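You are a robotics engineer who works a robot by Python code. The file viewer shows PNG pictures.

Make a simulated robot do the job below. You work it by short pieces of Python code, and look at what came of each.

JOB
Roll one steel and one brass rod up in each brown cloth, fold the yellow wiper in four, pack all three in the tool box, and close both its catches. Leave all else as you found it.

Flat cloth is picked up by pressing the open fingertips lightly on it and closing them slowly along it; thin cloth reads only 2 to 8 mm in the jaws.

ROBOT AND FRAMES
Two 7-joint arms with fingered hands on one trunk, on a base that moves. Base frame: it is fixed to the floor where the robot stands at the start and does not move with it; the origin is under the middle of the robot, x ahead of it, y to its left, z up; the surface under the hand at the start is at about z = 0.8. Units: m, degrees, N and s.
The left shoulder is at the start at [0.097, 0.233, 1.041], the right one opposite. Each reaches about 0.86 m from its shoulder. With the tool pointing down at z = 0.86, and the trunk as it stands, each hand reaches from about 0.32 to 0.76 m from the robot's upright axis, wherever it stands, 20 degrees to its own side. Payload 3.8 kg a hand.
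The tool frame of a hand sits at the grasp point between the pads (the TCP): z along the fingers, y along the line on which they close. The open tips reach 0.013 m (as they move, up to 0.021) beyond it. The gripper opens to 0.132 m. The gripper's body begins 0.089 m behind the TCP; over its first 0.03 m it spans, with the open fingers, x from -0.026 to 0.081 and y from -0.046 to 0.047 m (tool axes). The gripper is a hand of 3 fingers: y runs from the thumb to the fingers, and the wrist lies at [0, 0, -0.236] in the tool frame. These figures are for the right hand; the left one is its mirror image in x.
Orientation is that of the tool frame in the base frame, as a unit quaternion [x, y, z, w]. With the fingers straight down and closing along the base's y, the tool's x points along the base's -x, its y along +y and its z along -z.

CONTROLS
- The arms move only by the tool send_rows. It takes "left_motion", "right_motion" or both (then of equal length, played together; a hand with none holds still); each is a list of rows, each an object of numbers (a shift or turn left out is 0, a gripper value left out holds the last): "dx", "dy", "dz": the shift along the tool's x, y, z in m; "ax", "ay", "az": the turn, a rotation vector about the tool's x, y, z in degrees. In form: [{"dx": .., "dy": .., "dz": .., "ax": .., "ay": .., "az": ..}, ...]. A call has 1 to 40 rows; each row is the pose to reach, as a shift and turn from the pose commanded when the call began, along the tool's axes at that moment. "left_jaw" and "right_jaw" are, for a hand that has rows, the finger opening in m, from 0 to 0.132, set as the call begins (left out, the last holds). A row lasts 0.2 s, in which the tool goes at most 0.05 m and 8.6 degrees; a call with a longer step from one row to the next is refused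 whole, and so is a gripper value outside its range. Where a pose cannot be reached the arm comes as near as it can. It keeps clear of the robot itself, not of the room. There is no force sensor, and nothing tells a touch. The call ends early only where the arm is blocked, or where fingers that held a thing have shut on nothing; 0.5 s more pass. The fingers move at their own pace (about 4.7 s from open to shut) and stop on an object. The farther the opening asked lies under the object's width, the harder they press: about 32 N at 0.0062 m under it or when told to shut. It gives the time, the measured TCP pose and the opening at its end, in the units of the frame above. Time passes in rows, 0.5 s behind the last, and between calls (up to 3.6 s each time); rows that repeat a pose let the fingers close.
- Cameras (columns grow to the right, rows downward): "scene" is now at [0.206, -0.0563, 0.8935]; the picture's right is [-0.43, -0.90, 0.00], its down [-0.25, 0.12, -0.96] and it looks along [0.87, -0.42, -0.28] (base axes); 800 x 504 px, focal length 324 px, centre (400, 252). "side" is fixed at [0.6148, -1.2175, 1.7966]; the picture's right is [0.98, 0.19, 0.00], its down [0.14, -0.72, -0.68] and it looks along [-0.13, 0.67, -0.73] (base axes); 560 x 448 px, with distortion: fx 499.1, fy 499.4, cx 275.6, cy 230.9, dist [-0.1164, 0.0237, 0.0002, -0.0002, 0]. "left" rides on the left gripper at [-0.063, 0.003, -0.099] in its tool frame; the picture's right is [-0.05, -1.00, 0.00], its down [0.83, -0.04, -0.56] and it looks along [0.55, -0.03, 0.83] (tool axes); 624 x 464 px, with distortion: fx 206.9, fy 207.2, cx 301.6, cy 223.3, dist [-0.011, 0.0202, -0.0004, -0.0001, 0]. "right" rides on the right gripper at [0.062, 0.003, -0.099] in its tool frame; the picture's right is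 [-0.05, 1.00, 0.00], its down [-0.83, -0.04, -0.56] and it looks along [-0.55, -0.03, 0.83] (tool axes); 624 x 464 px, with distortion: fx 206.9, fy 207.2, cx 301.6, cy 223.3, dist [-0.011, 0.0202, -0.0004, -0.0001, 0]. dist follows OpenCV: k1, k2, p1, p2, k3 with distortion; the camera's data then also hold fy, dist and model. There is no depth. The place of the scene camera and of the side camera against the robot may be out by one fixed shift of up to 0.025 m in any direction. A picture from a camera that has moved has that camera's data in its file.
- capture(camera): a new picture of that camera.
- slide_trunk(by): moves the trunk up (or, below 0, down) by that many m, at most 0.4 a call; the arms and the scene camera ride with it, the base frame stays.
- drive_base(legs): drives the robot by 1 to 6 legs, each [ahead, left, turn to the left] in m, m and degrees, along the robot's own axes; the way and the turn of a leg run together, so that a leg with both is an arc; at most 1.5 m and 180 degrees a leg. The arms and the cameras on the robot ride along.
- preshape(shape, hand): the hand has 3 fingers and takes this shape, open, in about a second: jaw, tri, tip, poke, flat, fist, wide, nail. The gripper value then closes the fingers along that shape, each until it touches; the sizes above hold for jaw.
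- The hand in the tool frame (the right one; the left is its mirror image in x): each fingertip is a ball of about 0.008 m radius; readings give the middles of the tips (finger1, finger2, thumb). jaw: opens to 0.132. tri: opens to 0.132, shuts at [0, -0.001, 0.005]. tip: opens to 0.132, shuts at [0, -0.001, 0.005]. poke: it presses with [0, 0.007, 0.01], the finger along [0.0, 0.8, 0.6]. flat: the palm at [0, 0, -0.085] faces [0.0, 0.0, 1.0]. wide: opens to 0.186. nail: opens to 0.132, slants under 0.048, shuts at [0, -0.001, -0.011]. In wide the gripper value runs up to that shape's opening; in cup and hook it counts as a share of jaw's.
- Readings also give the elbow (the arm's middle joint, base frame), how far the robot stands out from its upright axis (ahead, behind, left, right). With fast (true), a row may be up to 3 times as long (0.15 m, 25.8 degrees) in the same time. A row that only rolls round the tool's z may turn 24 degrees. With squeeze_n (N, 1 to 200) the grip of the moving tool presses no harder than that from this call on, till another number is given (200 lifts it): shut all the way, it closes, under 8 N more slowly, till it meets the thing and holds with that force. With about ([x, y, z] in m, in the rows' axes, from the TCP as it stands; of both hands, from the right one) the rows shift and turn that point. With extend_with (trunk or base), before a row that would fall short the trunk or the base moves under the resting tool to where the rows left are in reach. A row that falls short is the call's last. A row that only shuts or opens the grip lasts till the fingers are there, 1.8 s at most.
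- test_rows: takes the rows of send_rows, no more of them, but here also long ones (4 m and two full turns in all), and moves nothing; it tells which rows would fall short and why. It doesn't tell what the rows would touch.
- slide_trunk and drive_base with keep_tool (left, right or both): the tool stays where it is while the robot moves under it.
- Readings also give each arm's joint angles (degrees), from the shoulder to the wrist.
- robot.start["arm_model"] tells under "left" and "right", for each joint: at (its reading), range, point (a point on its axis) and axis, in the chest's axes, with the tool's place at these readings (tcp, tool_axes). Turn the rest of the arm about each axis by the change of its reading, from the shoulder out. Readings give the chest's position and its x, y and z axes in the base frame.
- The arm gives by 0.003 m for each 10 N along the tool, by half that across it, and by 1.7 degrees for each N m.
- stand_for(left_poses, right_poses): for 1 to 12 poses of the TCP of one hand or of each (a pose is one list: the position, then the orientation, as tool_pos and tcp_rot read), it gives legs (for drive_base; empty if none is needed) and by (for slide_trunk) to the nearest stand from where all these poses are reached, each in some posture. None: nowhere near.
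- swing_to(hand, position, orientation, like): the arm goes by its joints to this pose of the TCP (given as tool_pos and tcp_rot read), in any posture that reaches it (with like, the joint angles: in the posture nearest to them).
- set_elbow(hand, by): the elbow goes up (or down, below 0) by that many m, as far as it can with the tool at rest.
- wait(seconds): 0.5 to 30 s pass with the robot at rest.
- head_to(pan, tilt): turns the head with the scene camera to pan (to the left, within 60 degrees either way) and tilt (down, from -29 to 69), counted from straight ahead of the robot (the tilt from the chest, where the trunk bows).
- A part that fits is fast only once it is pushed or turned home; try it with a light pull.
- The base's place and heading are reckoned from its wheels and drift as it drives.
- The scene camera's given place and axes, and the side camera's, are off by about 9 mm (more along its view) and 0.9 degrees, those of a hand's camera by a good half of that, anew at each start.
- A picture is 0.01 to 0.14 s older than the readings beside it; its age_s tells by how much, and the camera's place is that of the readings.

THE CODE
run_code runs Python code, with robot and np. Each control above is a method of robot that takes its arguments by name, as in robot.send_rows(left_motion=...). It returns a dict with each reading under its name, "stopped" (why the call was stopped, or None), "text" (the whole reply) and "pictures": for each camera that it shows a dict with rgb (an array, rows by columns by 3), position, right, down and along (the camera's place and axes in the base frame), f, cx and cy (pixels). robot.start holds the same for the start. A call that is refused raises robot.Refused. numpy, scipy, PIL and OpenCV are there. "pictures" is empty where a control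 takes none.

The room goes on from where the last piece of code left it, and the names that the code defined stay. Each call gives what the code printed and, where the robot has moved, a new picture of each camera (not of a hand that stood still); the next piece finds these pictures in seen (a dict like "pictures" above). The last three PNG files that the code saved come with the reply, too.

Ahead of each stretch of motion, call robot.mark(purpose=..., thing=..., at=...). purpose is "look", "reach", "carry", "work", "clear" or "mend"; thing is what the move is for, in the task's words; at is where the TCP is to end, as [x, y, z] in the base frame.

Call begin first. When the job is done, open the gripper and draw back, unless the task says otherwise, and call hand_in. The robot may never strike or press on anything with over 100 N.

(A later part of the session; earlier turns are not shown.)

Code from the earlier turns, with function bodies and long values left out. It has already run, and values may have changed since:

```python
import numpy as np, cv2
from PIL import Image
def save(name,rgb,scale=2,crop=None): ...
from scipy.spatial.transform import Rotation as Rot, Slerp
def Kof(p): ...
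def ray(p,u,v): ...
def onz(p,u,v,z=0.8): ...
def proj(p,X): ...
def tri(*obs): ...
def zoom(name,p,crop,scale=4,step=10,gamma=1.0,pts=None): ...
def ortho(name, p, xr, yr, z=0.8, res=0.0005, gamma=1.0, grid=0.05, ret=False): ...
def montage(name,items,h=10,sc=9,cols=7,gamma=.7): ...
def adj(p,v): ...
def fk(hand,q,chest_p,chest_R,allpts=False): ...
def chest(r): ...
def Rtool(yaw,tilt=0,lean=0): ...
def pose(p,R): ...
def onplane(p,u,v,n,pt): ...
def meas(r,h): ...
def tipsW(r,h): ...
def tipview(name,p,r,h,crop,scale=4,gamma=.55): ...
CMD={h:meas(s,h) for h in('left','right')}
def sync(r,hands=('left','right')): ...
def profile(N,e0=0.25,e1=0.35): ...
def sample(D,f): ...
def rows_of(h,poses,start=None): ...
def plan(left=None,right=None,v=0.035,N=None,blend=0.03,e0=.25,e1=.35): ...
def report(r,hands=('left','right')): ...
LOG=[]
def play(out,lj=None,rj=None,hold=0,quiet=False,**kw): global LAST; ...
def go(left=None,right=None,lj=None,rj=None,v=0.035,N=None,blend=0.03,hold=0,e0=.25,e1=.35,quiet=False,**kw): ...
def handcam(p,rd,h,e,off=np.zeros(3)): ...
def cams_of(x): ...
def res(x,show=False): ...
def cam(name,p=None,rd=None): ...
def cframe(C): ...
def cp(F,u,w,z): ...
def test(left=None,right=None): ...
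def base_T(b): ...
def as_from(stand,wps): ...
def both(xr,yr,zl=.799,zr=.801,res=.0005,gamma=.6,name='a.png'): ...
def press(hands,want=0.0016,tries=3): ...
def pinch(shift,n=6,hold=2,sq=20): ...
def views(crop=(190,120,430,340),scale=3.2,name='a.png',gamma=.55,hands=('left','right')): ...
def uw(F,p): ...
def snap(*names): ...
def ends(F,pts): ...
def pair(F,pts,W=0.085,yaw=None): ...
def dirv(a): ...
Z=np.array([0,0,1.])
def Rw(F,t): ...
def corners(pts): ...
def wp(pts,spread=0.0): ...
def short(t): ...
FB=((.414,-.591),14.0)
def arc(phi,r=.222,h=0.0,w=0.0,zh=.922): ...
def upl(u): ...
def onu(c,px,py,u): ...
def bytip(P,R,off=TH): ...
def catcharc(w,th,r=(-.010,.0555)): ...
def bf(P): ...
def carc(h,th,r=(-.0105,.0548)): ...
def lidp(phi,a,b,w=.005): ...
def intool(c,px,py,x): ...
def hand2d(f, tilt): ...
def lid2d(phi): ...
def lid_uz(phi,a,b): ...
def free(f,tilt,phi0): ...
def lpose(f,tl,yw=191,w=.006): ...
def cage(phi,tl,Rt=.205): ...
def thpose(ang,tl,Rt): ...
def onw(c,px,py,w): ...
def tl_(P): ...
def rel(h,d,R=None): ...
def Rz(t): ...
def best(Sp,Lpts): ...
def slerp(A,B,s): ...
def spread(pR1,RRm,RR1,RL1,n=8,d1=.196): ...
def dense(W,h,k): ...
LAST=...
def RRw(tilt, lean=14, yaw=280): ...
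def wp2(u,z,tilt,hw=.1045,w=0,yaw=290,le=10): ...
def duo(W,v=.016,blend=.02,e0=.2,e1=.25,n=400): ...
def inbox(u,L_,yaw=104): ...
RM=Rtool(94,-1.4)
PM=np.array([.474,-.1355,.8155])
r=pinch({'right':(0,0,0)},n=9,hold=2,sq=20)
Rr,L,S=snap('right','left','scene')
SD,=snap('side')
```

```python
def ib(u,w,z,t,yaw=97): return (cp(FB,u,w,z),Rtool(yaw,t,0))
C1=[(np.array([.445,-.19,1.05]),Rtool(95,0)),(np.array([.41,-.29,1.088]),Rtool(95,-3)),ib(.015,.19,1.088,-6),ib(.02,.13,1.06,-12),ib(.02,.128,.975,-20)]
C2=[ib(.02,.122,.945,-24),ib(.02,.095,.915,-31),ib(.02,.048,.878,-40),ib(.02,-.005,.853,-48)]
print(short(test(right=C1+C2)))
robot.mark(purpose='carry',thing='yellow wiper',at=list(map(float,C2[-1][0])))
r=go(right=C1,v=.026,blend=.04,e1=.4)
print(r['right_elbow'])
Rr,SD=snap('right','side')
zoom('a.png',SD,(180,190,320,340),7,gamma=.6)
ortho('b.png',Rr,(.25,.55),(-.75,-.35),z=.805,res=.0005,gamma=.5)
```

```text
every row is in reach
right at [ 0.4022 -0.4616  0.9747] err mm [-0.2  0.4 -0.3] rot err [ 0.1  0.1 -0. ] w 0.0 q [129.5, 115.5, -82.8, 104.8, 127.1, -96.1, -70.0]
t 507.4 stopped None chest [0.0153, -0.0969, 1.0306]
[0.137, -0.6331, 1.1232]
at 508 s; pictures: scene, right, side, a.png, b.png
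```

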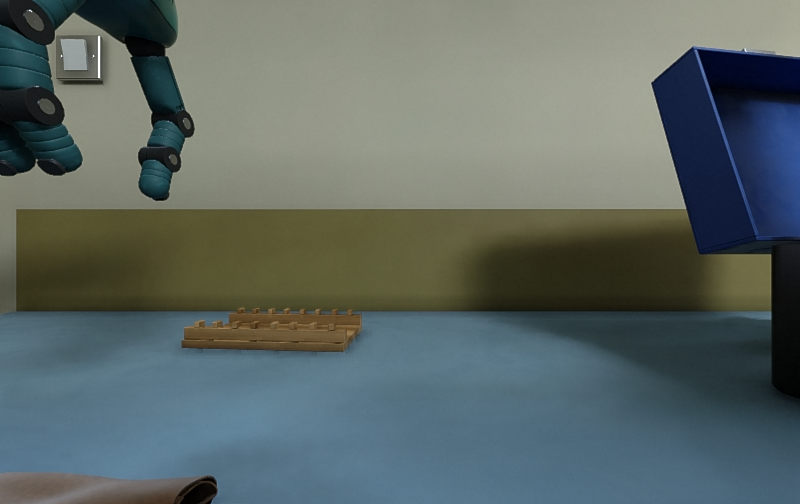

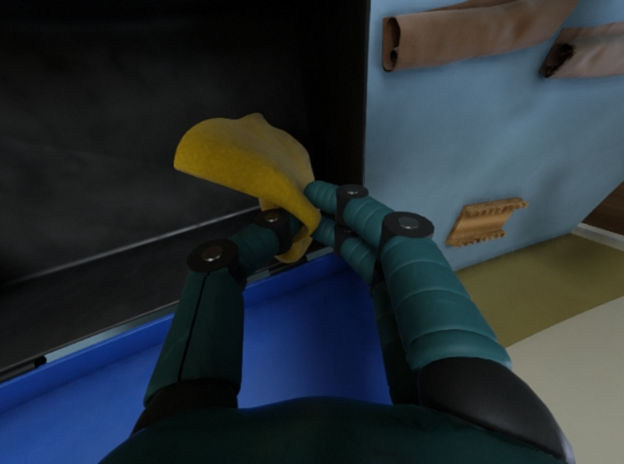

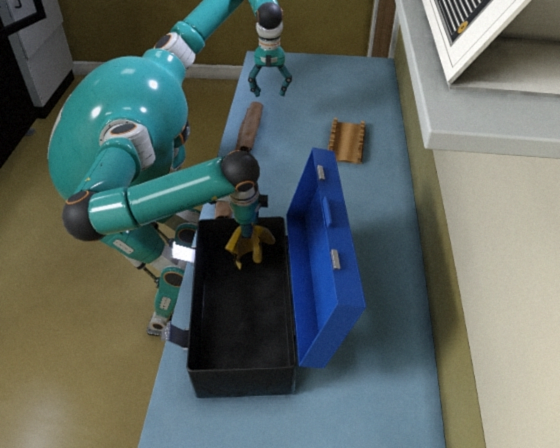

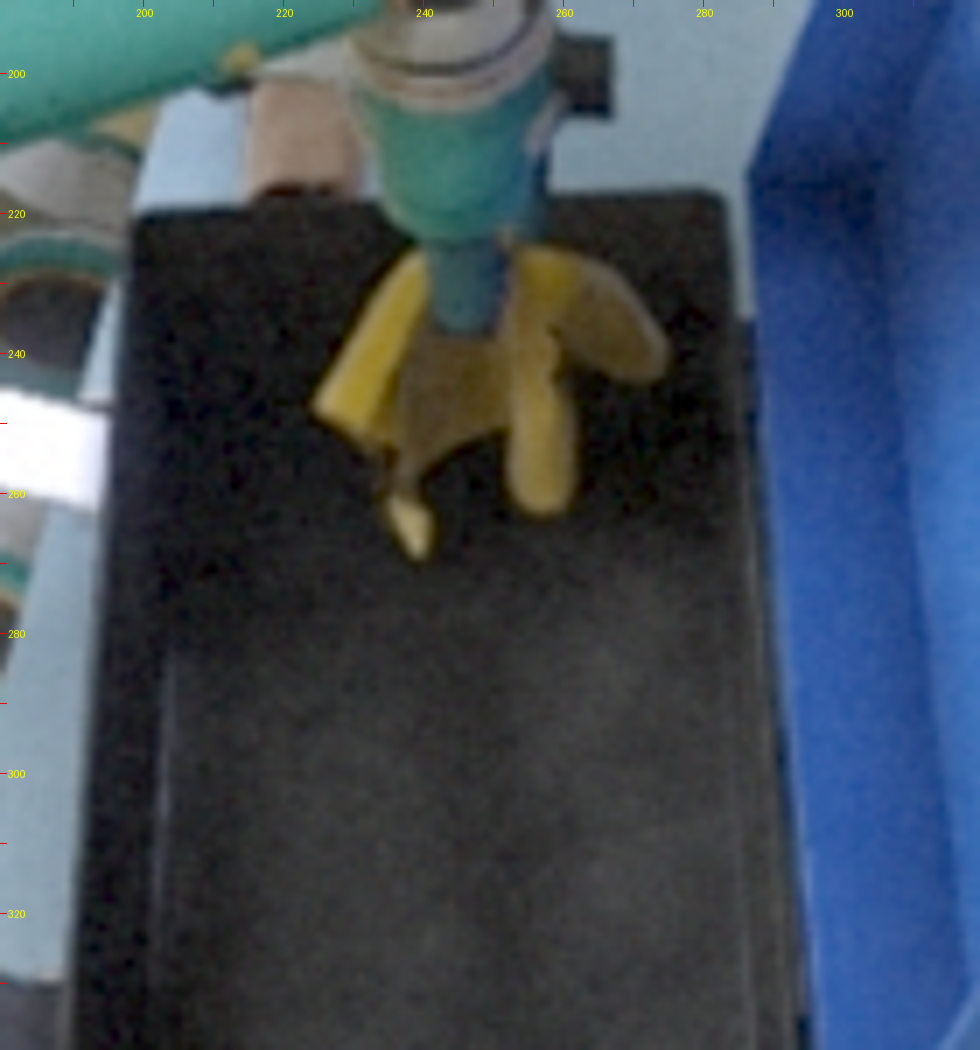

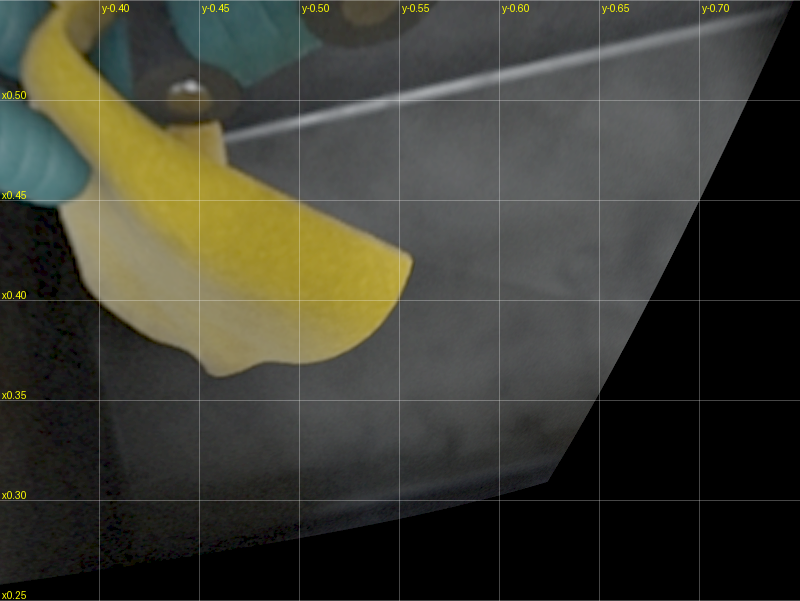

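```python
for nm,s,q in(('ridge near',(226,249),(176,163)),('near hem',(239,269),(258,114)),('thumb far',(257,263),(261,204)),('ridge far',(262,226),(289,262))):
    X,e=tri((SD,*s),(Rr,*q));print(nm,np.round(bf(X),3),e)
print(np.round(bf(CMD['right'][0]),3),proj(SD,np.array([CMD['right'][0]])))
zoom('a.png',Rr,(160,90,360,280),5,gamma=.6)
```

```text
ridge near [-0.024  0.073  0.956] [0.0019, 0.0019]
near hem [-0.011  0.145  0.79 ] [0.004, 0.004]
thumb far [0.048 0.104 0.874] [0.0101, 0.0101]
ridge far [0.053 0.114 0.976] [0.0039, 0.0039]
[0.02  0.128 0.975] [[246.154  223.8028]]
at 508 s; pictures: a.png
```

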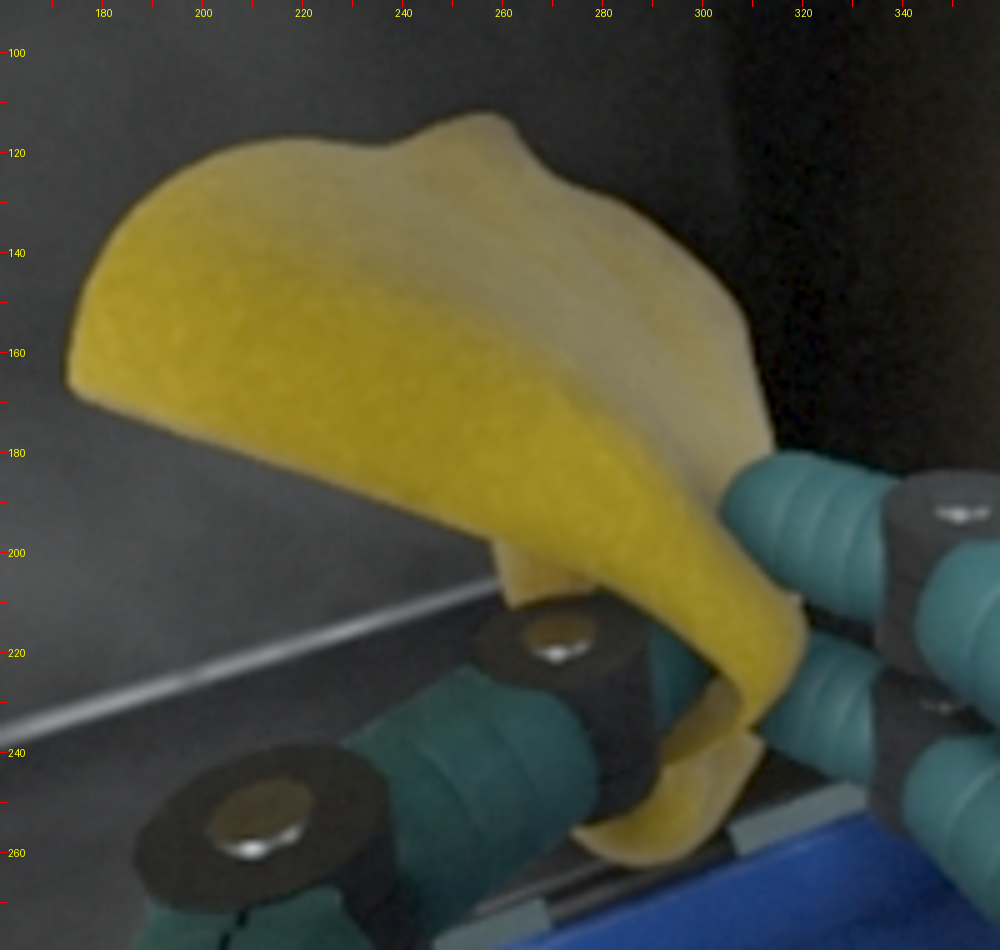

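```python
UD=np.array([*dirv(14.0)[:2],0.]);WD=np.cross(Z,UD)
def ib2(u,w,z,t,yaw): return (cp(FB,u,w,z),Rot.from_rotvec(np.radians(t)*UD).as_matrix()@Rtool(yaw))
print(np.round(ib2(0,0,0,20,84)[1],2),np.round(CMD['right'][1],2))
C2=[ib2(.018,.128,.948,18,84),ib2(.016,.105,.918,22,80),ib2(.015,.06,.882,28,80)]
C3=[ib2(.015,.0,.848,38,82)]
print(short(test(right=C2+C3)))
r=go(right=C2,v=.013,blend=.02,e1=.2)
Rr,SD=snap('right','side')
zoom('a.png',SD,(190,210,310,330),8,gamma=.6)
zoom('b.png',Rr,(140,40,460,290),3.5,gamma=.6)
```

```text
[[-0.99  0.12 -0.08]
 [ 0.08  0.94  0.33]
 [ 0.12  0.32 -0.94]] [[-0.99 -0.11 -0.04]
 [-0.12  0.93  0.34]
 [ 0.    0.34 -0.94]]
every row is in reach
right at [ 0.4139 -0.5297  0.8819] err mm [-0.1 -0.5 -0.1] rot err [-0.  -0.2 -0.1] w 0.0 q [116.6, 114.8, -93.6, 90.9, 132.8, -88.2, -77.1]
t 511.2 stopped None chest [0.0153, -0.0969, 1.0306]
at 511 s; pictures: scene, right, side, a.png, b.png
```

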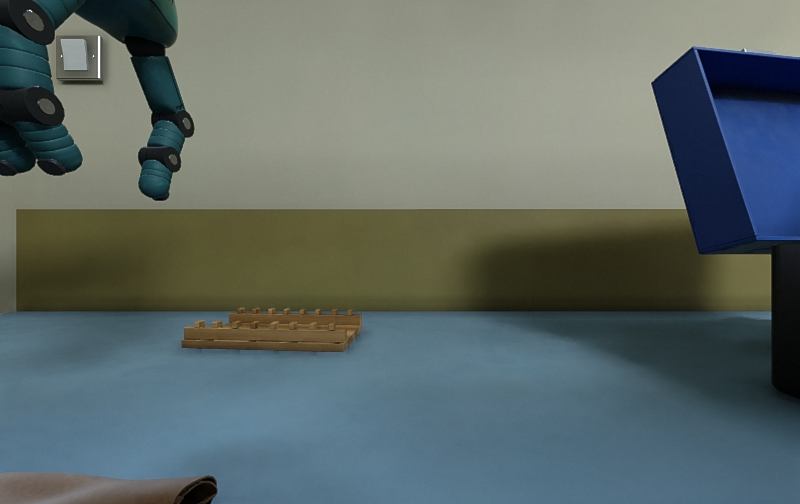

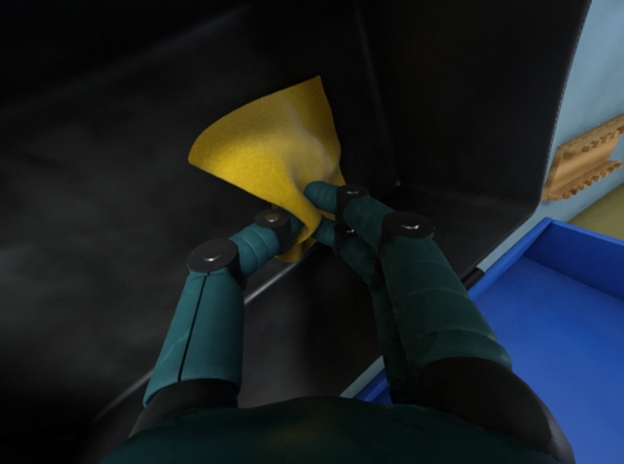

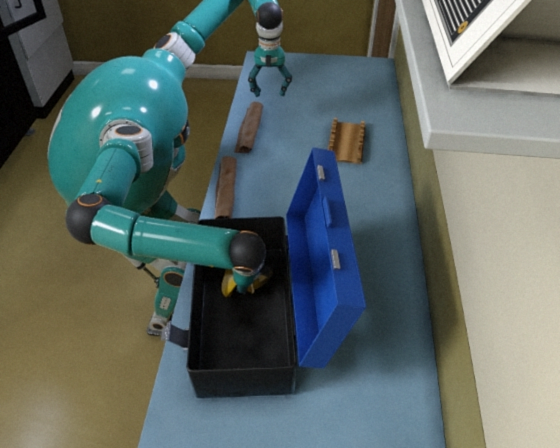

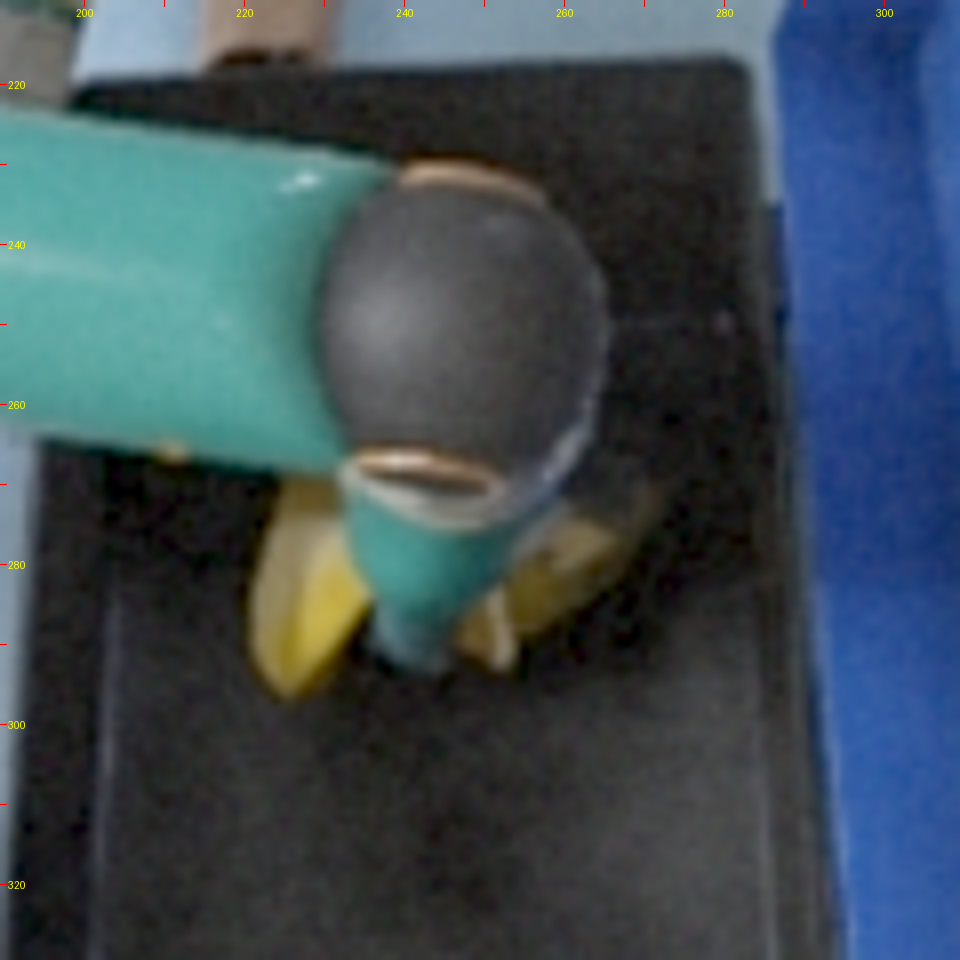

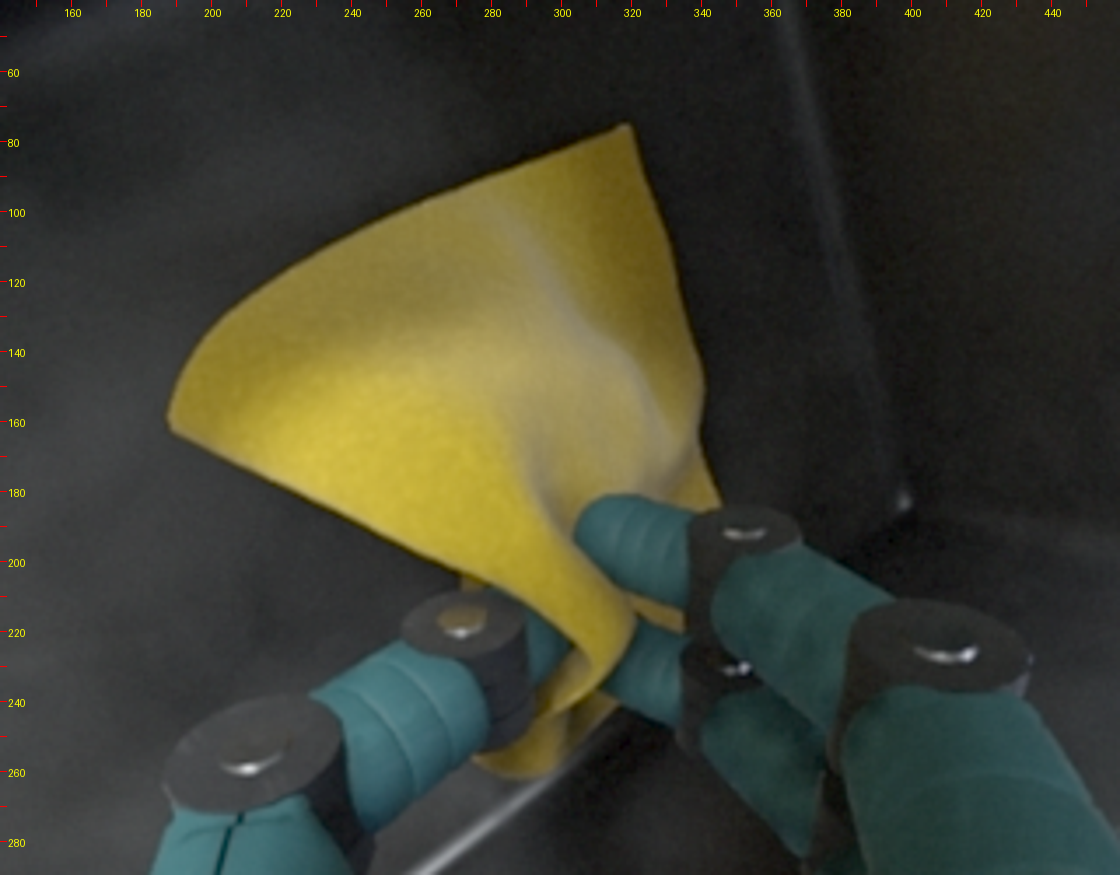

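```python
C3=[ib2(.014,.01,.866,36,82),ib2(.012,-.035,.851,44,84)]
print(short(test(right=C3)))
r=go(right=C3,v=.013,blend=.02,e0=.15)
Rr,SD=snap('right','side')
zoom('a.png',SD,(190,230,310,350),8,gamma=.6)
zoom('b.png',Rr,(140,40,460,290),3.5,gamma=.6)
```

```text
every row is in reach
right at [ 0.4337 -0.6218  0.8509] err mm [-0.4  0.3 -0.1] rot err [-0.2 -0.3 -0.1] w 0.0 q [101.4, 96.4, -100.8, 42.9, 154.0, -107.5, -113.2]
t 513.7 stopped None chest [0.0153, -0.0969, 1.0306]
at 514 s; pictures: scene, right, side, a.png, b.png
```

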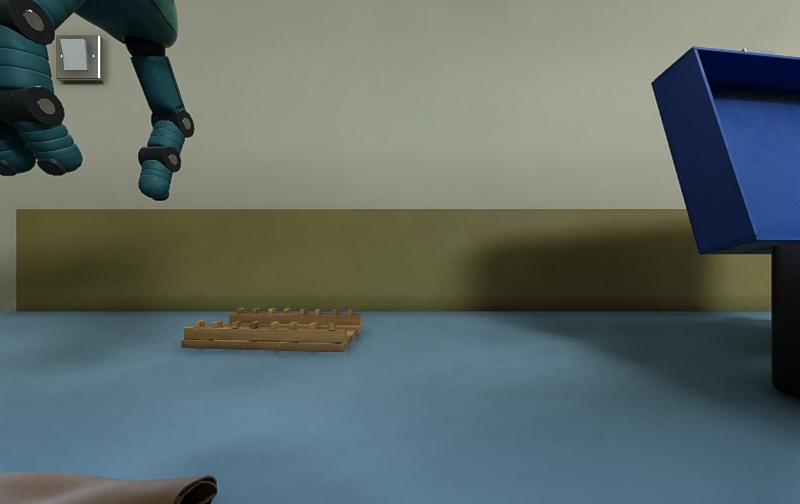

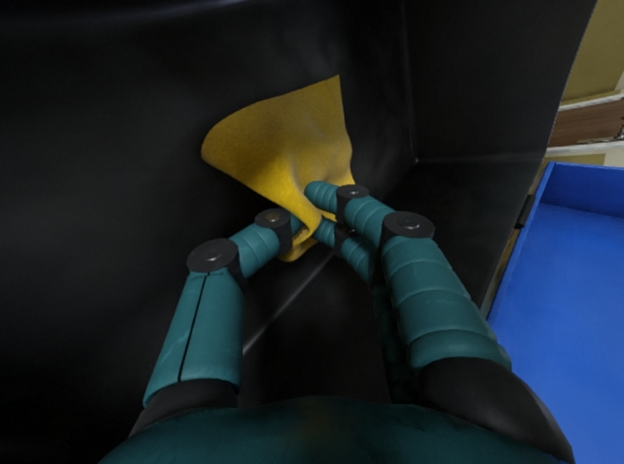

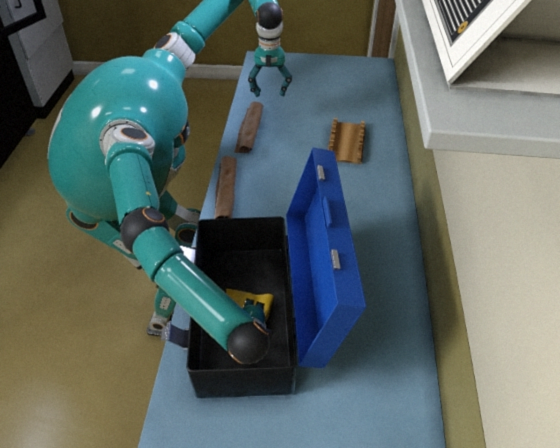

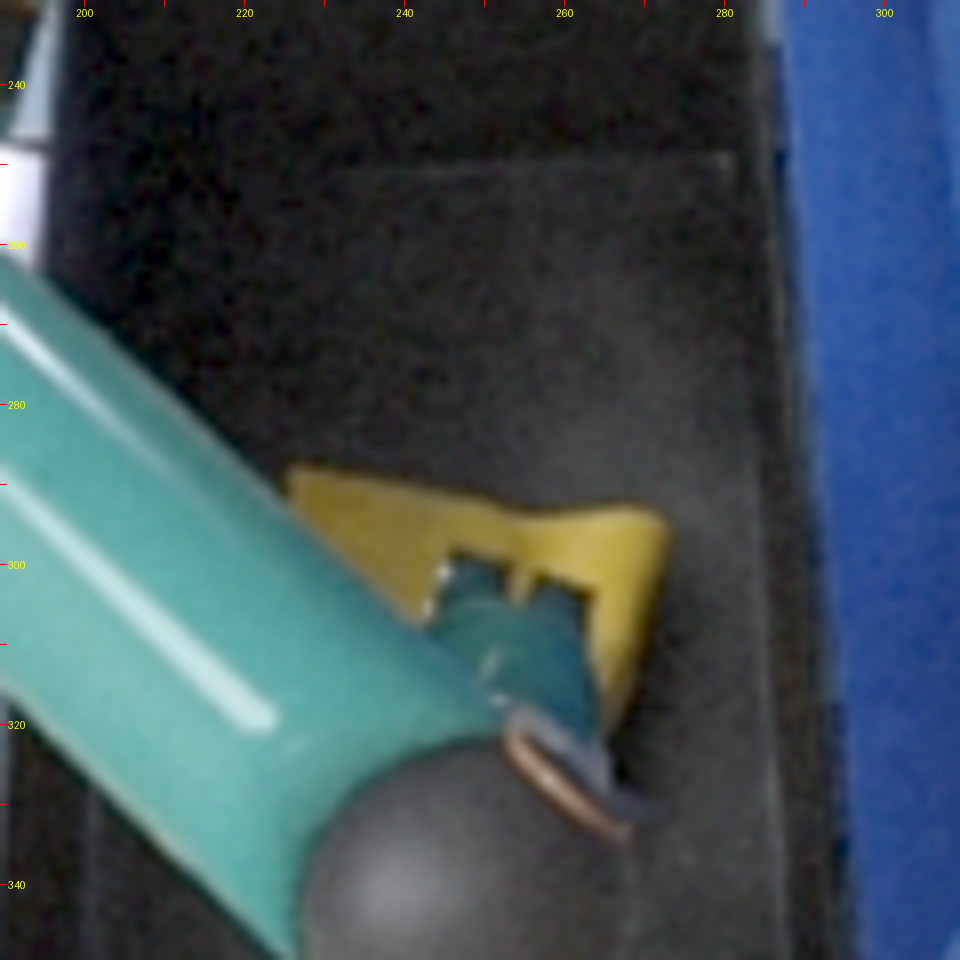

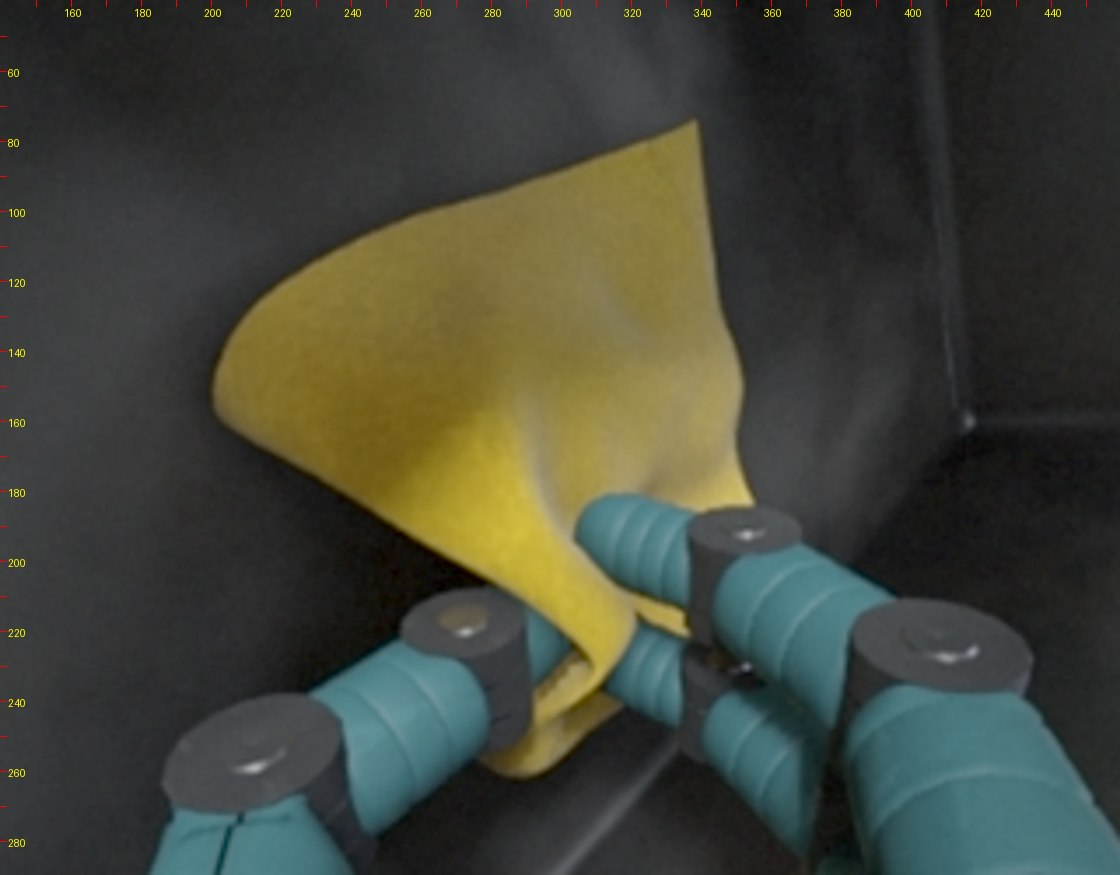

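```python
Rl=[ib2(.012,-.039,.849,44,84),ib2(.012,-.043,.848,44,84),ib2(.012,-.046,.848,44,84),ib2(.012,-.049,.849,43,84)]
Wd=[ib2(.011,-.068,.864,36,85),ib2(.008,-.055,.905,20,92),ib2(.0,.0,.93,4,102)]
t=test(right=Rl+Wd);print(short(t))
if 'every row' in t:
    robot.mark(purpose='clear',thing='yellow wiper',at=list(map(float,Wd[-1][0])))
    play({'right':Rl},rj=.022,quiet=True)
    r=go(right=Wd,v=.022,blend=.02)
    Rr,SD=snap('right','side')
    zoom('a.png',SD,(190,230,310,350),8,gamma=.6)
    ortho('b.png',Rr,(.32,.52),(-.70,-.48),z=.81,res=.00025,gamma=.6,grid=.025)
```

```text
every row is in reach
right at [ 0.4144 -0.5914  0.9306] err mm [ 0.4 -0.4  0.6] rot err [ 0.2  0.  -0.2] w 0.0217 q [127.3, 117.9, -88.6, 96.4, 108.7, -98.0, -90.2]
t 517.1 stopped None chest [0.0156, -0.0969, 1.03]
at 517 s; pictures: scene, right, side, a.png, b.png
```

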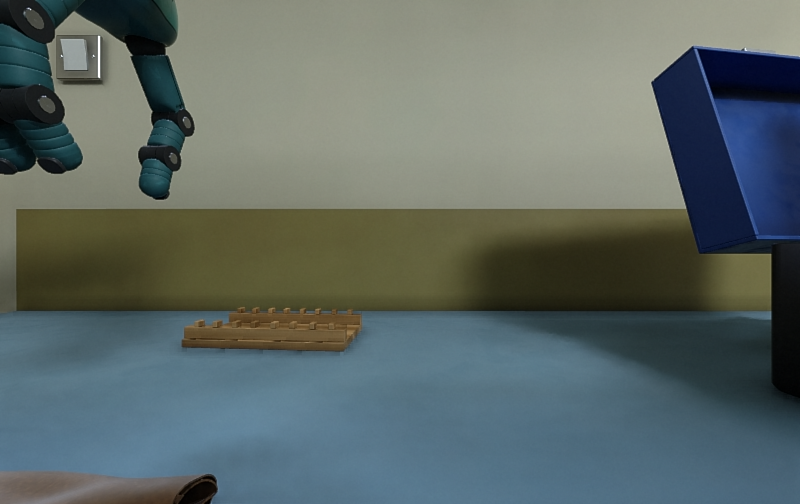

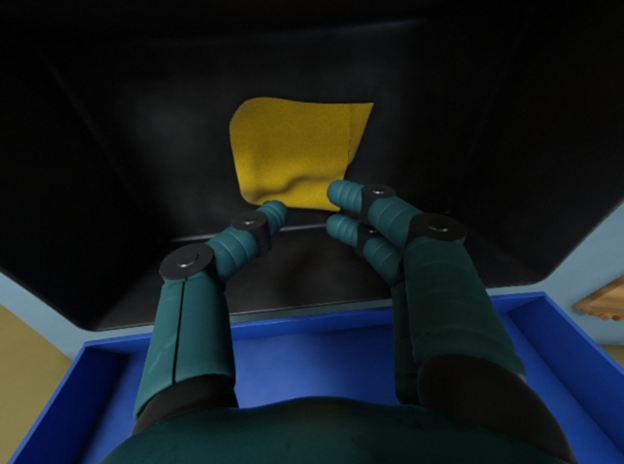

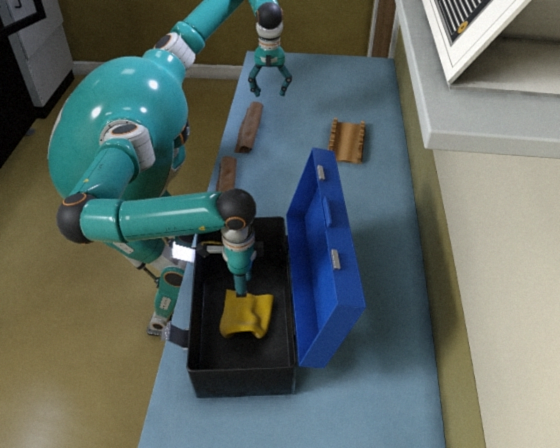

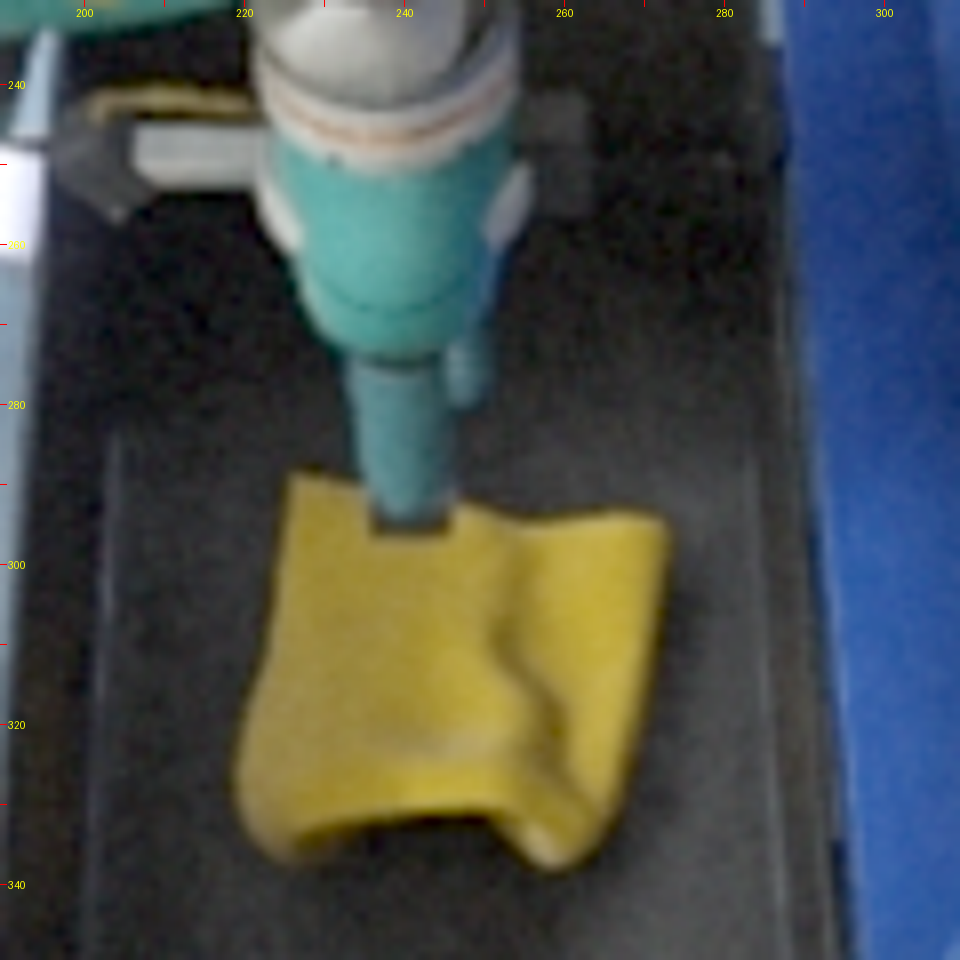

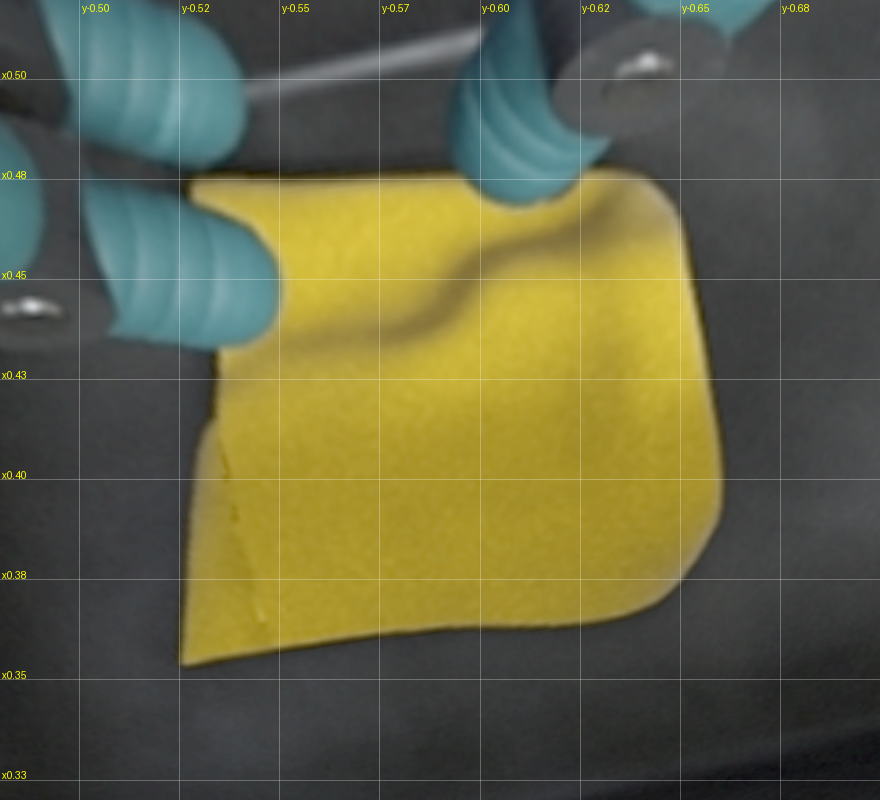

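```python
acc=np.mean([np.asarray(snap('right')[0]['rgb']).astype(np.float32) for _ in range(4)],0);Rm=dict(Rr);Rm['rgb']=acc
zoom('a.png',Rm,(215,85,390,225),6.5,gamma=.55)
acc=np.mean([np.asarray(snap('side')[0]['rgb']).astype(np.float32) for _ in range(6)],0);Sm=dict(SD);Sm['rgb']=acc
zoom('b.png',Sm,(210,280,285,345),14,gamma=.5)
for nm,s,q in(('near-left',(225.5,288.5),(374,102)),('far-left',(273,294.5),(339,211)),('far-right',(259,337),(243,201)),('near-right',(223,336),(237,108))):
    X,e=tri((SD,*s),(Rr,*q));print(nm,np.round(bf(X),3),e)
```

```text
near-left [-0.041  0.086  0.791] [0.0001, 0.0001]
far-left [0.074 0.047 0.811] [0.0007, 0.0007]
far-right [ 0.039 -0.068  0.816] [0.0025, 0.0025]
near-right [-0.047 -0.053  0.798] [0.0026, 0.0026]
at 517 s; pictures: a.png, b.png
```

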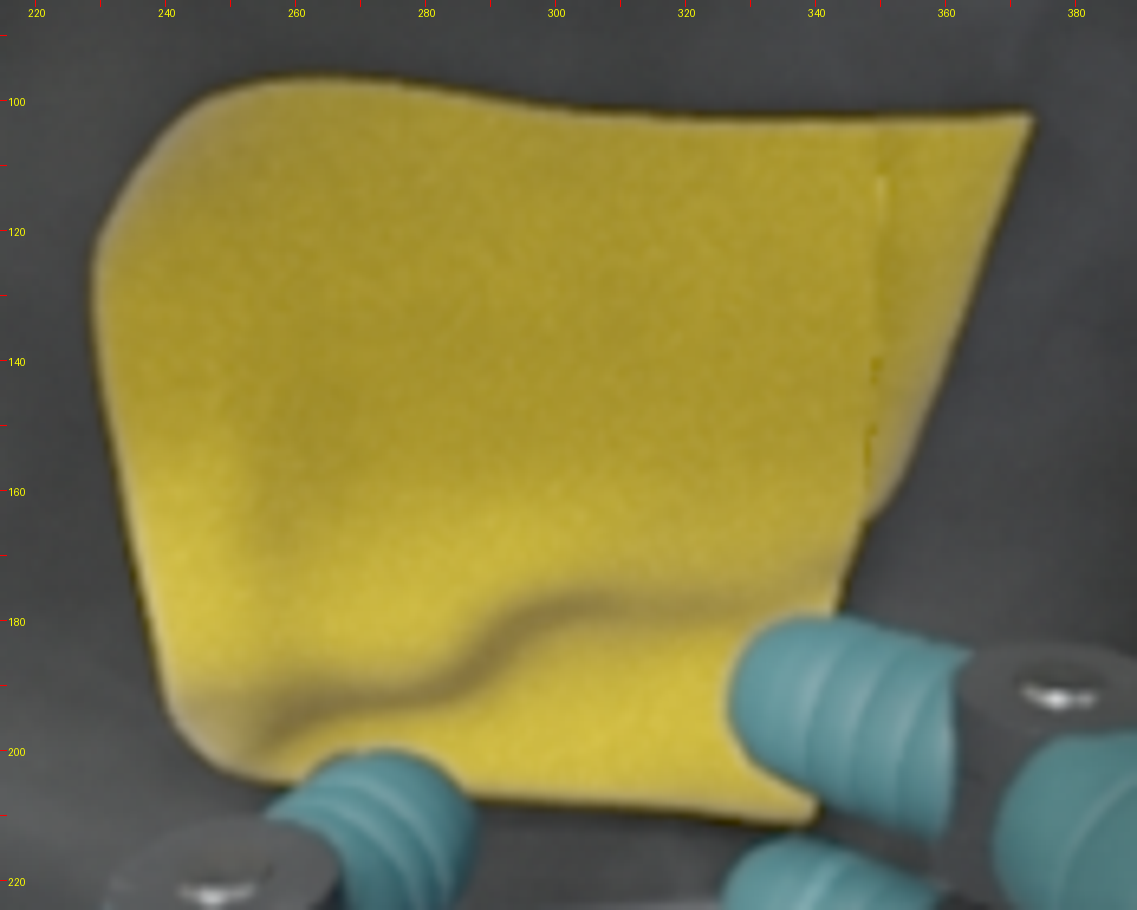

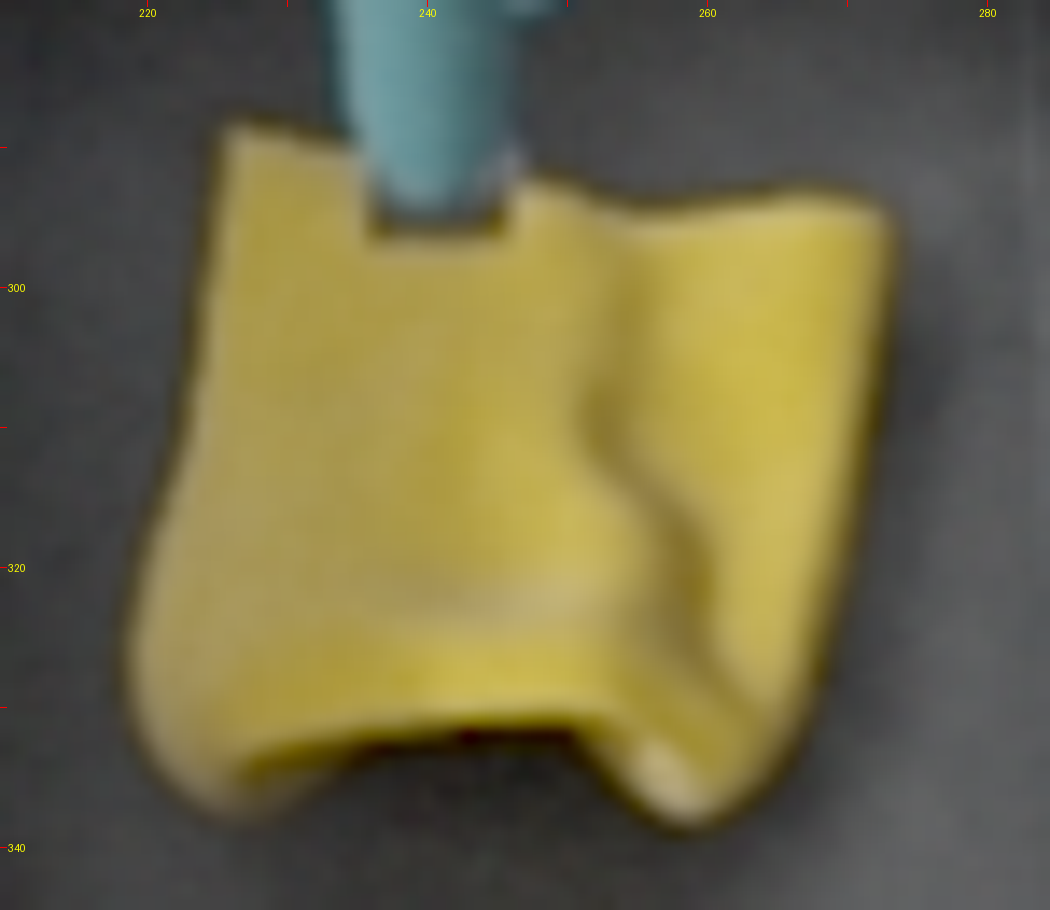

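```python
W=[ib2(.015,.10,.945,-10,104),ib2(.03,.19,.953,-28,104)]
print(short(test(right=W)))
robot.mark(purpose='clear',thing='yellow wiper',at=list(map(float,W[-1][0])))
r=go(right=W,v=.035,blend=.03)
Rr,SD=snap('right','side')
acc=np.mean([np.asarray(snap('right')[0]['rgb']).astype(np.float32) for _ in range(4)],0);Rm2=dict(Rr);Rm2['rgb']=acc
c=proj(Rr,np.array([cp(FB,.01,.02,.81)]))[0].astype(int);print(c)
zoom('a.png',Rm2,(c[0]-65,c[1]-65,c[0]+65,c[1]+65),8,gamma=.55)
```

```text
every row is in reach
right at [ 0.3973 -0.3989  0.9531] err mm [0.2 0.5 0.1] rot err [-0.1 -0.4  0.1] w 0.0217 q [135.5, 90.0, -82.8, 130.6, 98.8, -113.8, -33.0]
t 519.1 stopped None chest [0.0152, -0.0969, 1.0307]
[242 124]
at 519 s; pictures: scene, right, side, a.png
```

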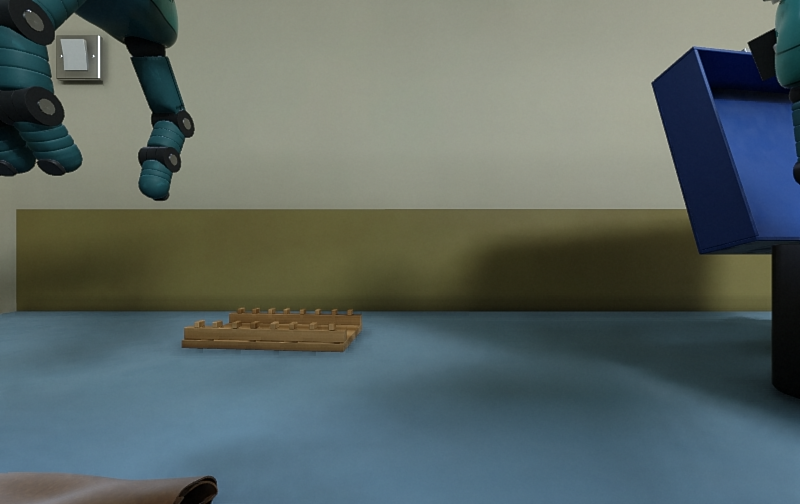

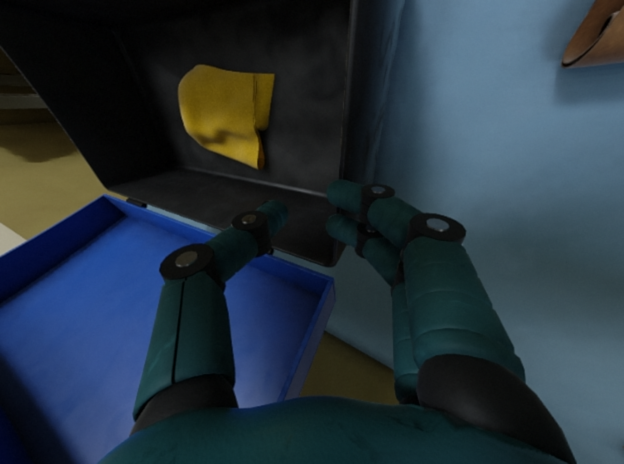

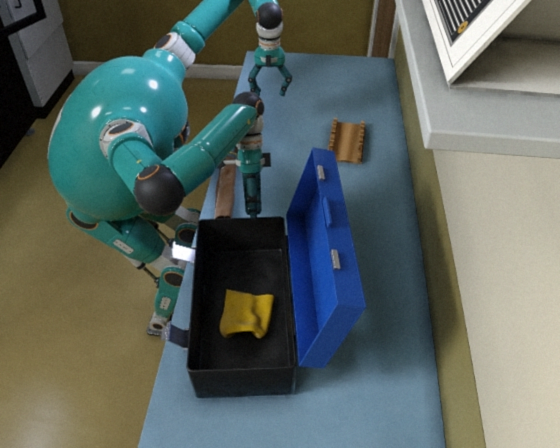

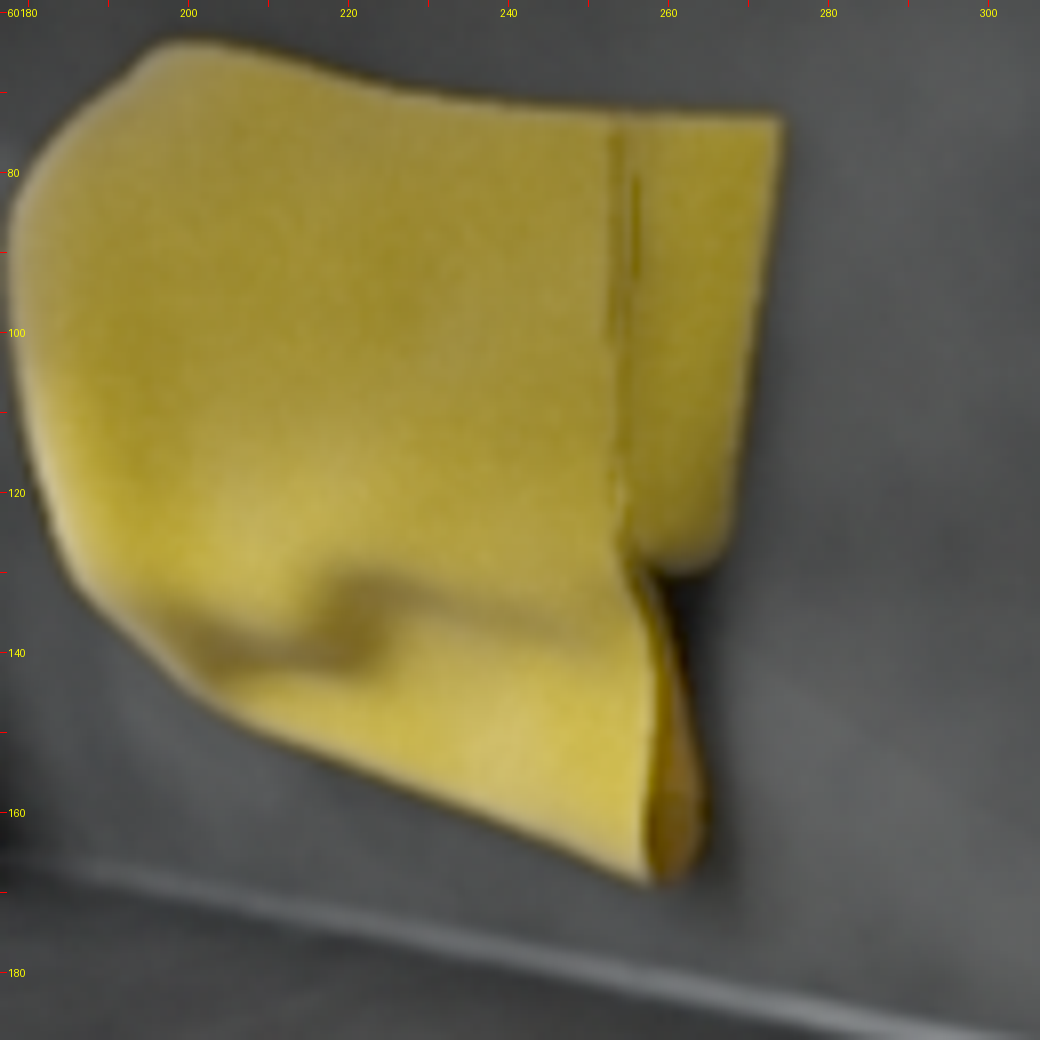

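```python
def sil(c):
    im=np.asarray(c['rgb']).astype(np.float32);m=((im[...,0]+im[...,1])/2-im[...,2]>22).astype(np.uint8)
    p=proj(c,np.array([cp(FB,.005,.01,.812)]))[0].astype(int)
    n,lab=cv2.connectedComponents(m);return (lab==lab[p[1],p[0]]).astype(np.uint8)
# side-camera offset from the box floor corner / wiper corner
print('side corner',bf(onz(Sm,225.5,288.5,.806)),'cam1',bf(onz(Rm,374,102,.806)),'cam2',bf(onz(Rm2,274.5,73,.806)), bf(tri((Rm,374,102),(Rm2,274.5,73))[0]))
print('far-left',bf(tri((Rm,339,211),(Rm2,258,169))[0]),'crease',bf(onz(Rm2,265,128,.81)),'top corner',bf(onz(Rm2,254,73,.808)))
off=bf(onz(Sm,225.5,288.5,.806))-bf(onz(Rm2,274.5,73,.806));off[2]=0
import PIL.ImageDraw as ID
ims=[]
for u in(-.03,-.01,.01,.03):
    ws=np.arange(-.10,.10,.0005);zs=np.arange(.87,.795,-.0005);WW,ZZ=np.meshgrid(ws,zs);out=np.zeros(WW.shape+(3,),np.uint8)
    for k,(c,o) in enumerate(((Rm,np.zeros(3)),(Rm2,np.zeros(3)),(Sm,off))):
        P=np.array([cp(FB,0,0,0)])+np.outer(np.full(WW.size,u+o[0]),UD)+np.outer(WW.ravel()+o[1],WD)+np.outer(ZZ.ravel(),Z)
        q=proj(c,P).astype(np.float32);out[...,k]=cv2.remap(sil(c)*255,q[:,0].reshape(WW.shape),q[:,1].reshape(WW.shape),cv2.INTER_LINEAR)
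    im=Image.fromarray(out).resize((1200,450));d=ID.Draw(im)
    for w in np.arange(-.1,.1,.02): x=(w+.1)/.2*1200;d.line([x,0,x,450],fill=(128,128,128));d.text((x+2,2),'%.2f'%w,fill=(255,128,0))
    for z in np.arange(.80,.87,.01): y=(.87-z)/.075*450;d.line([0,y,1200,y],fill=(128,128,128));d.text((2,y-11),'%.2f'%z,fill=(255,128,0))
    d.text((600,20),'u=%.2f'%u,fill=(255,128,0));ims.append(im.crop((0,0,700,450)))
M=Image.new('RGB',(1400,900))
for k,im in enumerate(ims):M.paste(im,((k%2)*700,(k//2)*450))
M.save('a.png')
for r_ in LOG:
    if r_['left_width']<.002 and 330<r_['time_s']<400: print(r_['time_s'],r_['left_fingertips'])
```

```text
side corner [-0.0394  0.0753  0.806 ] cam1 [-0.0423  0.0803  0.806 ] cam2 [-0.0436  0.0782  0.806 ] [-0.043   0.0795  0.8081]
far-left [0.0657 0.0434 0.8224] crease [0.0127 0.0571 0.81  ] top corner [-0.0452  0.0511  0.808 ]
338.8 [[-0.0122, 0.0029, 0.0047], [0.0116, 0.004, 0.0052], [-0.0002, -0.0088, 0.0036]]
342.0 [[-0.0122, 0.0029, 0.0047], [0.012, 0.0029, 0.0038], [-0.0002, -0.0088, 0.0036]]
348.7 [[-0.0122, 0.0029, 0.0047], [0.012, 0.0029, 0.0038], [-0.0002, -0.0088, 0.0036]]
359.3 [[-0.0122, 0.0029, 0.0047], [0.012, 0.0029, 0.0038], [-0.0002, -0.0088, 0.0036]]
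368.2 [[-0.0122, 0.0029, 0.0047], [0.012, 0.0029, 0.0038], [-0.0002, -0.0088, 0.0036]]
395.2 [[-0.0122, 0.0029, 0.0047], [0.012, 0.0029, 0.0038], [-0.0002, -0.0088, 0.0036]]
at 519 s; pictures: a.png
```

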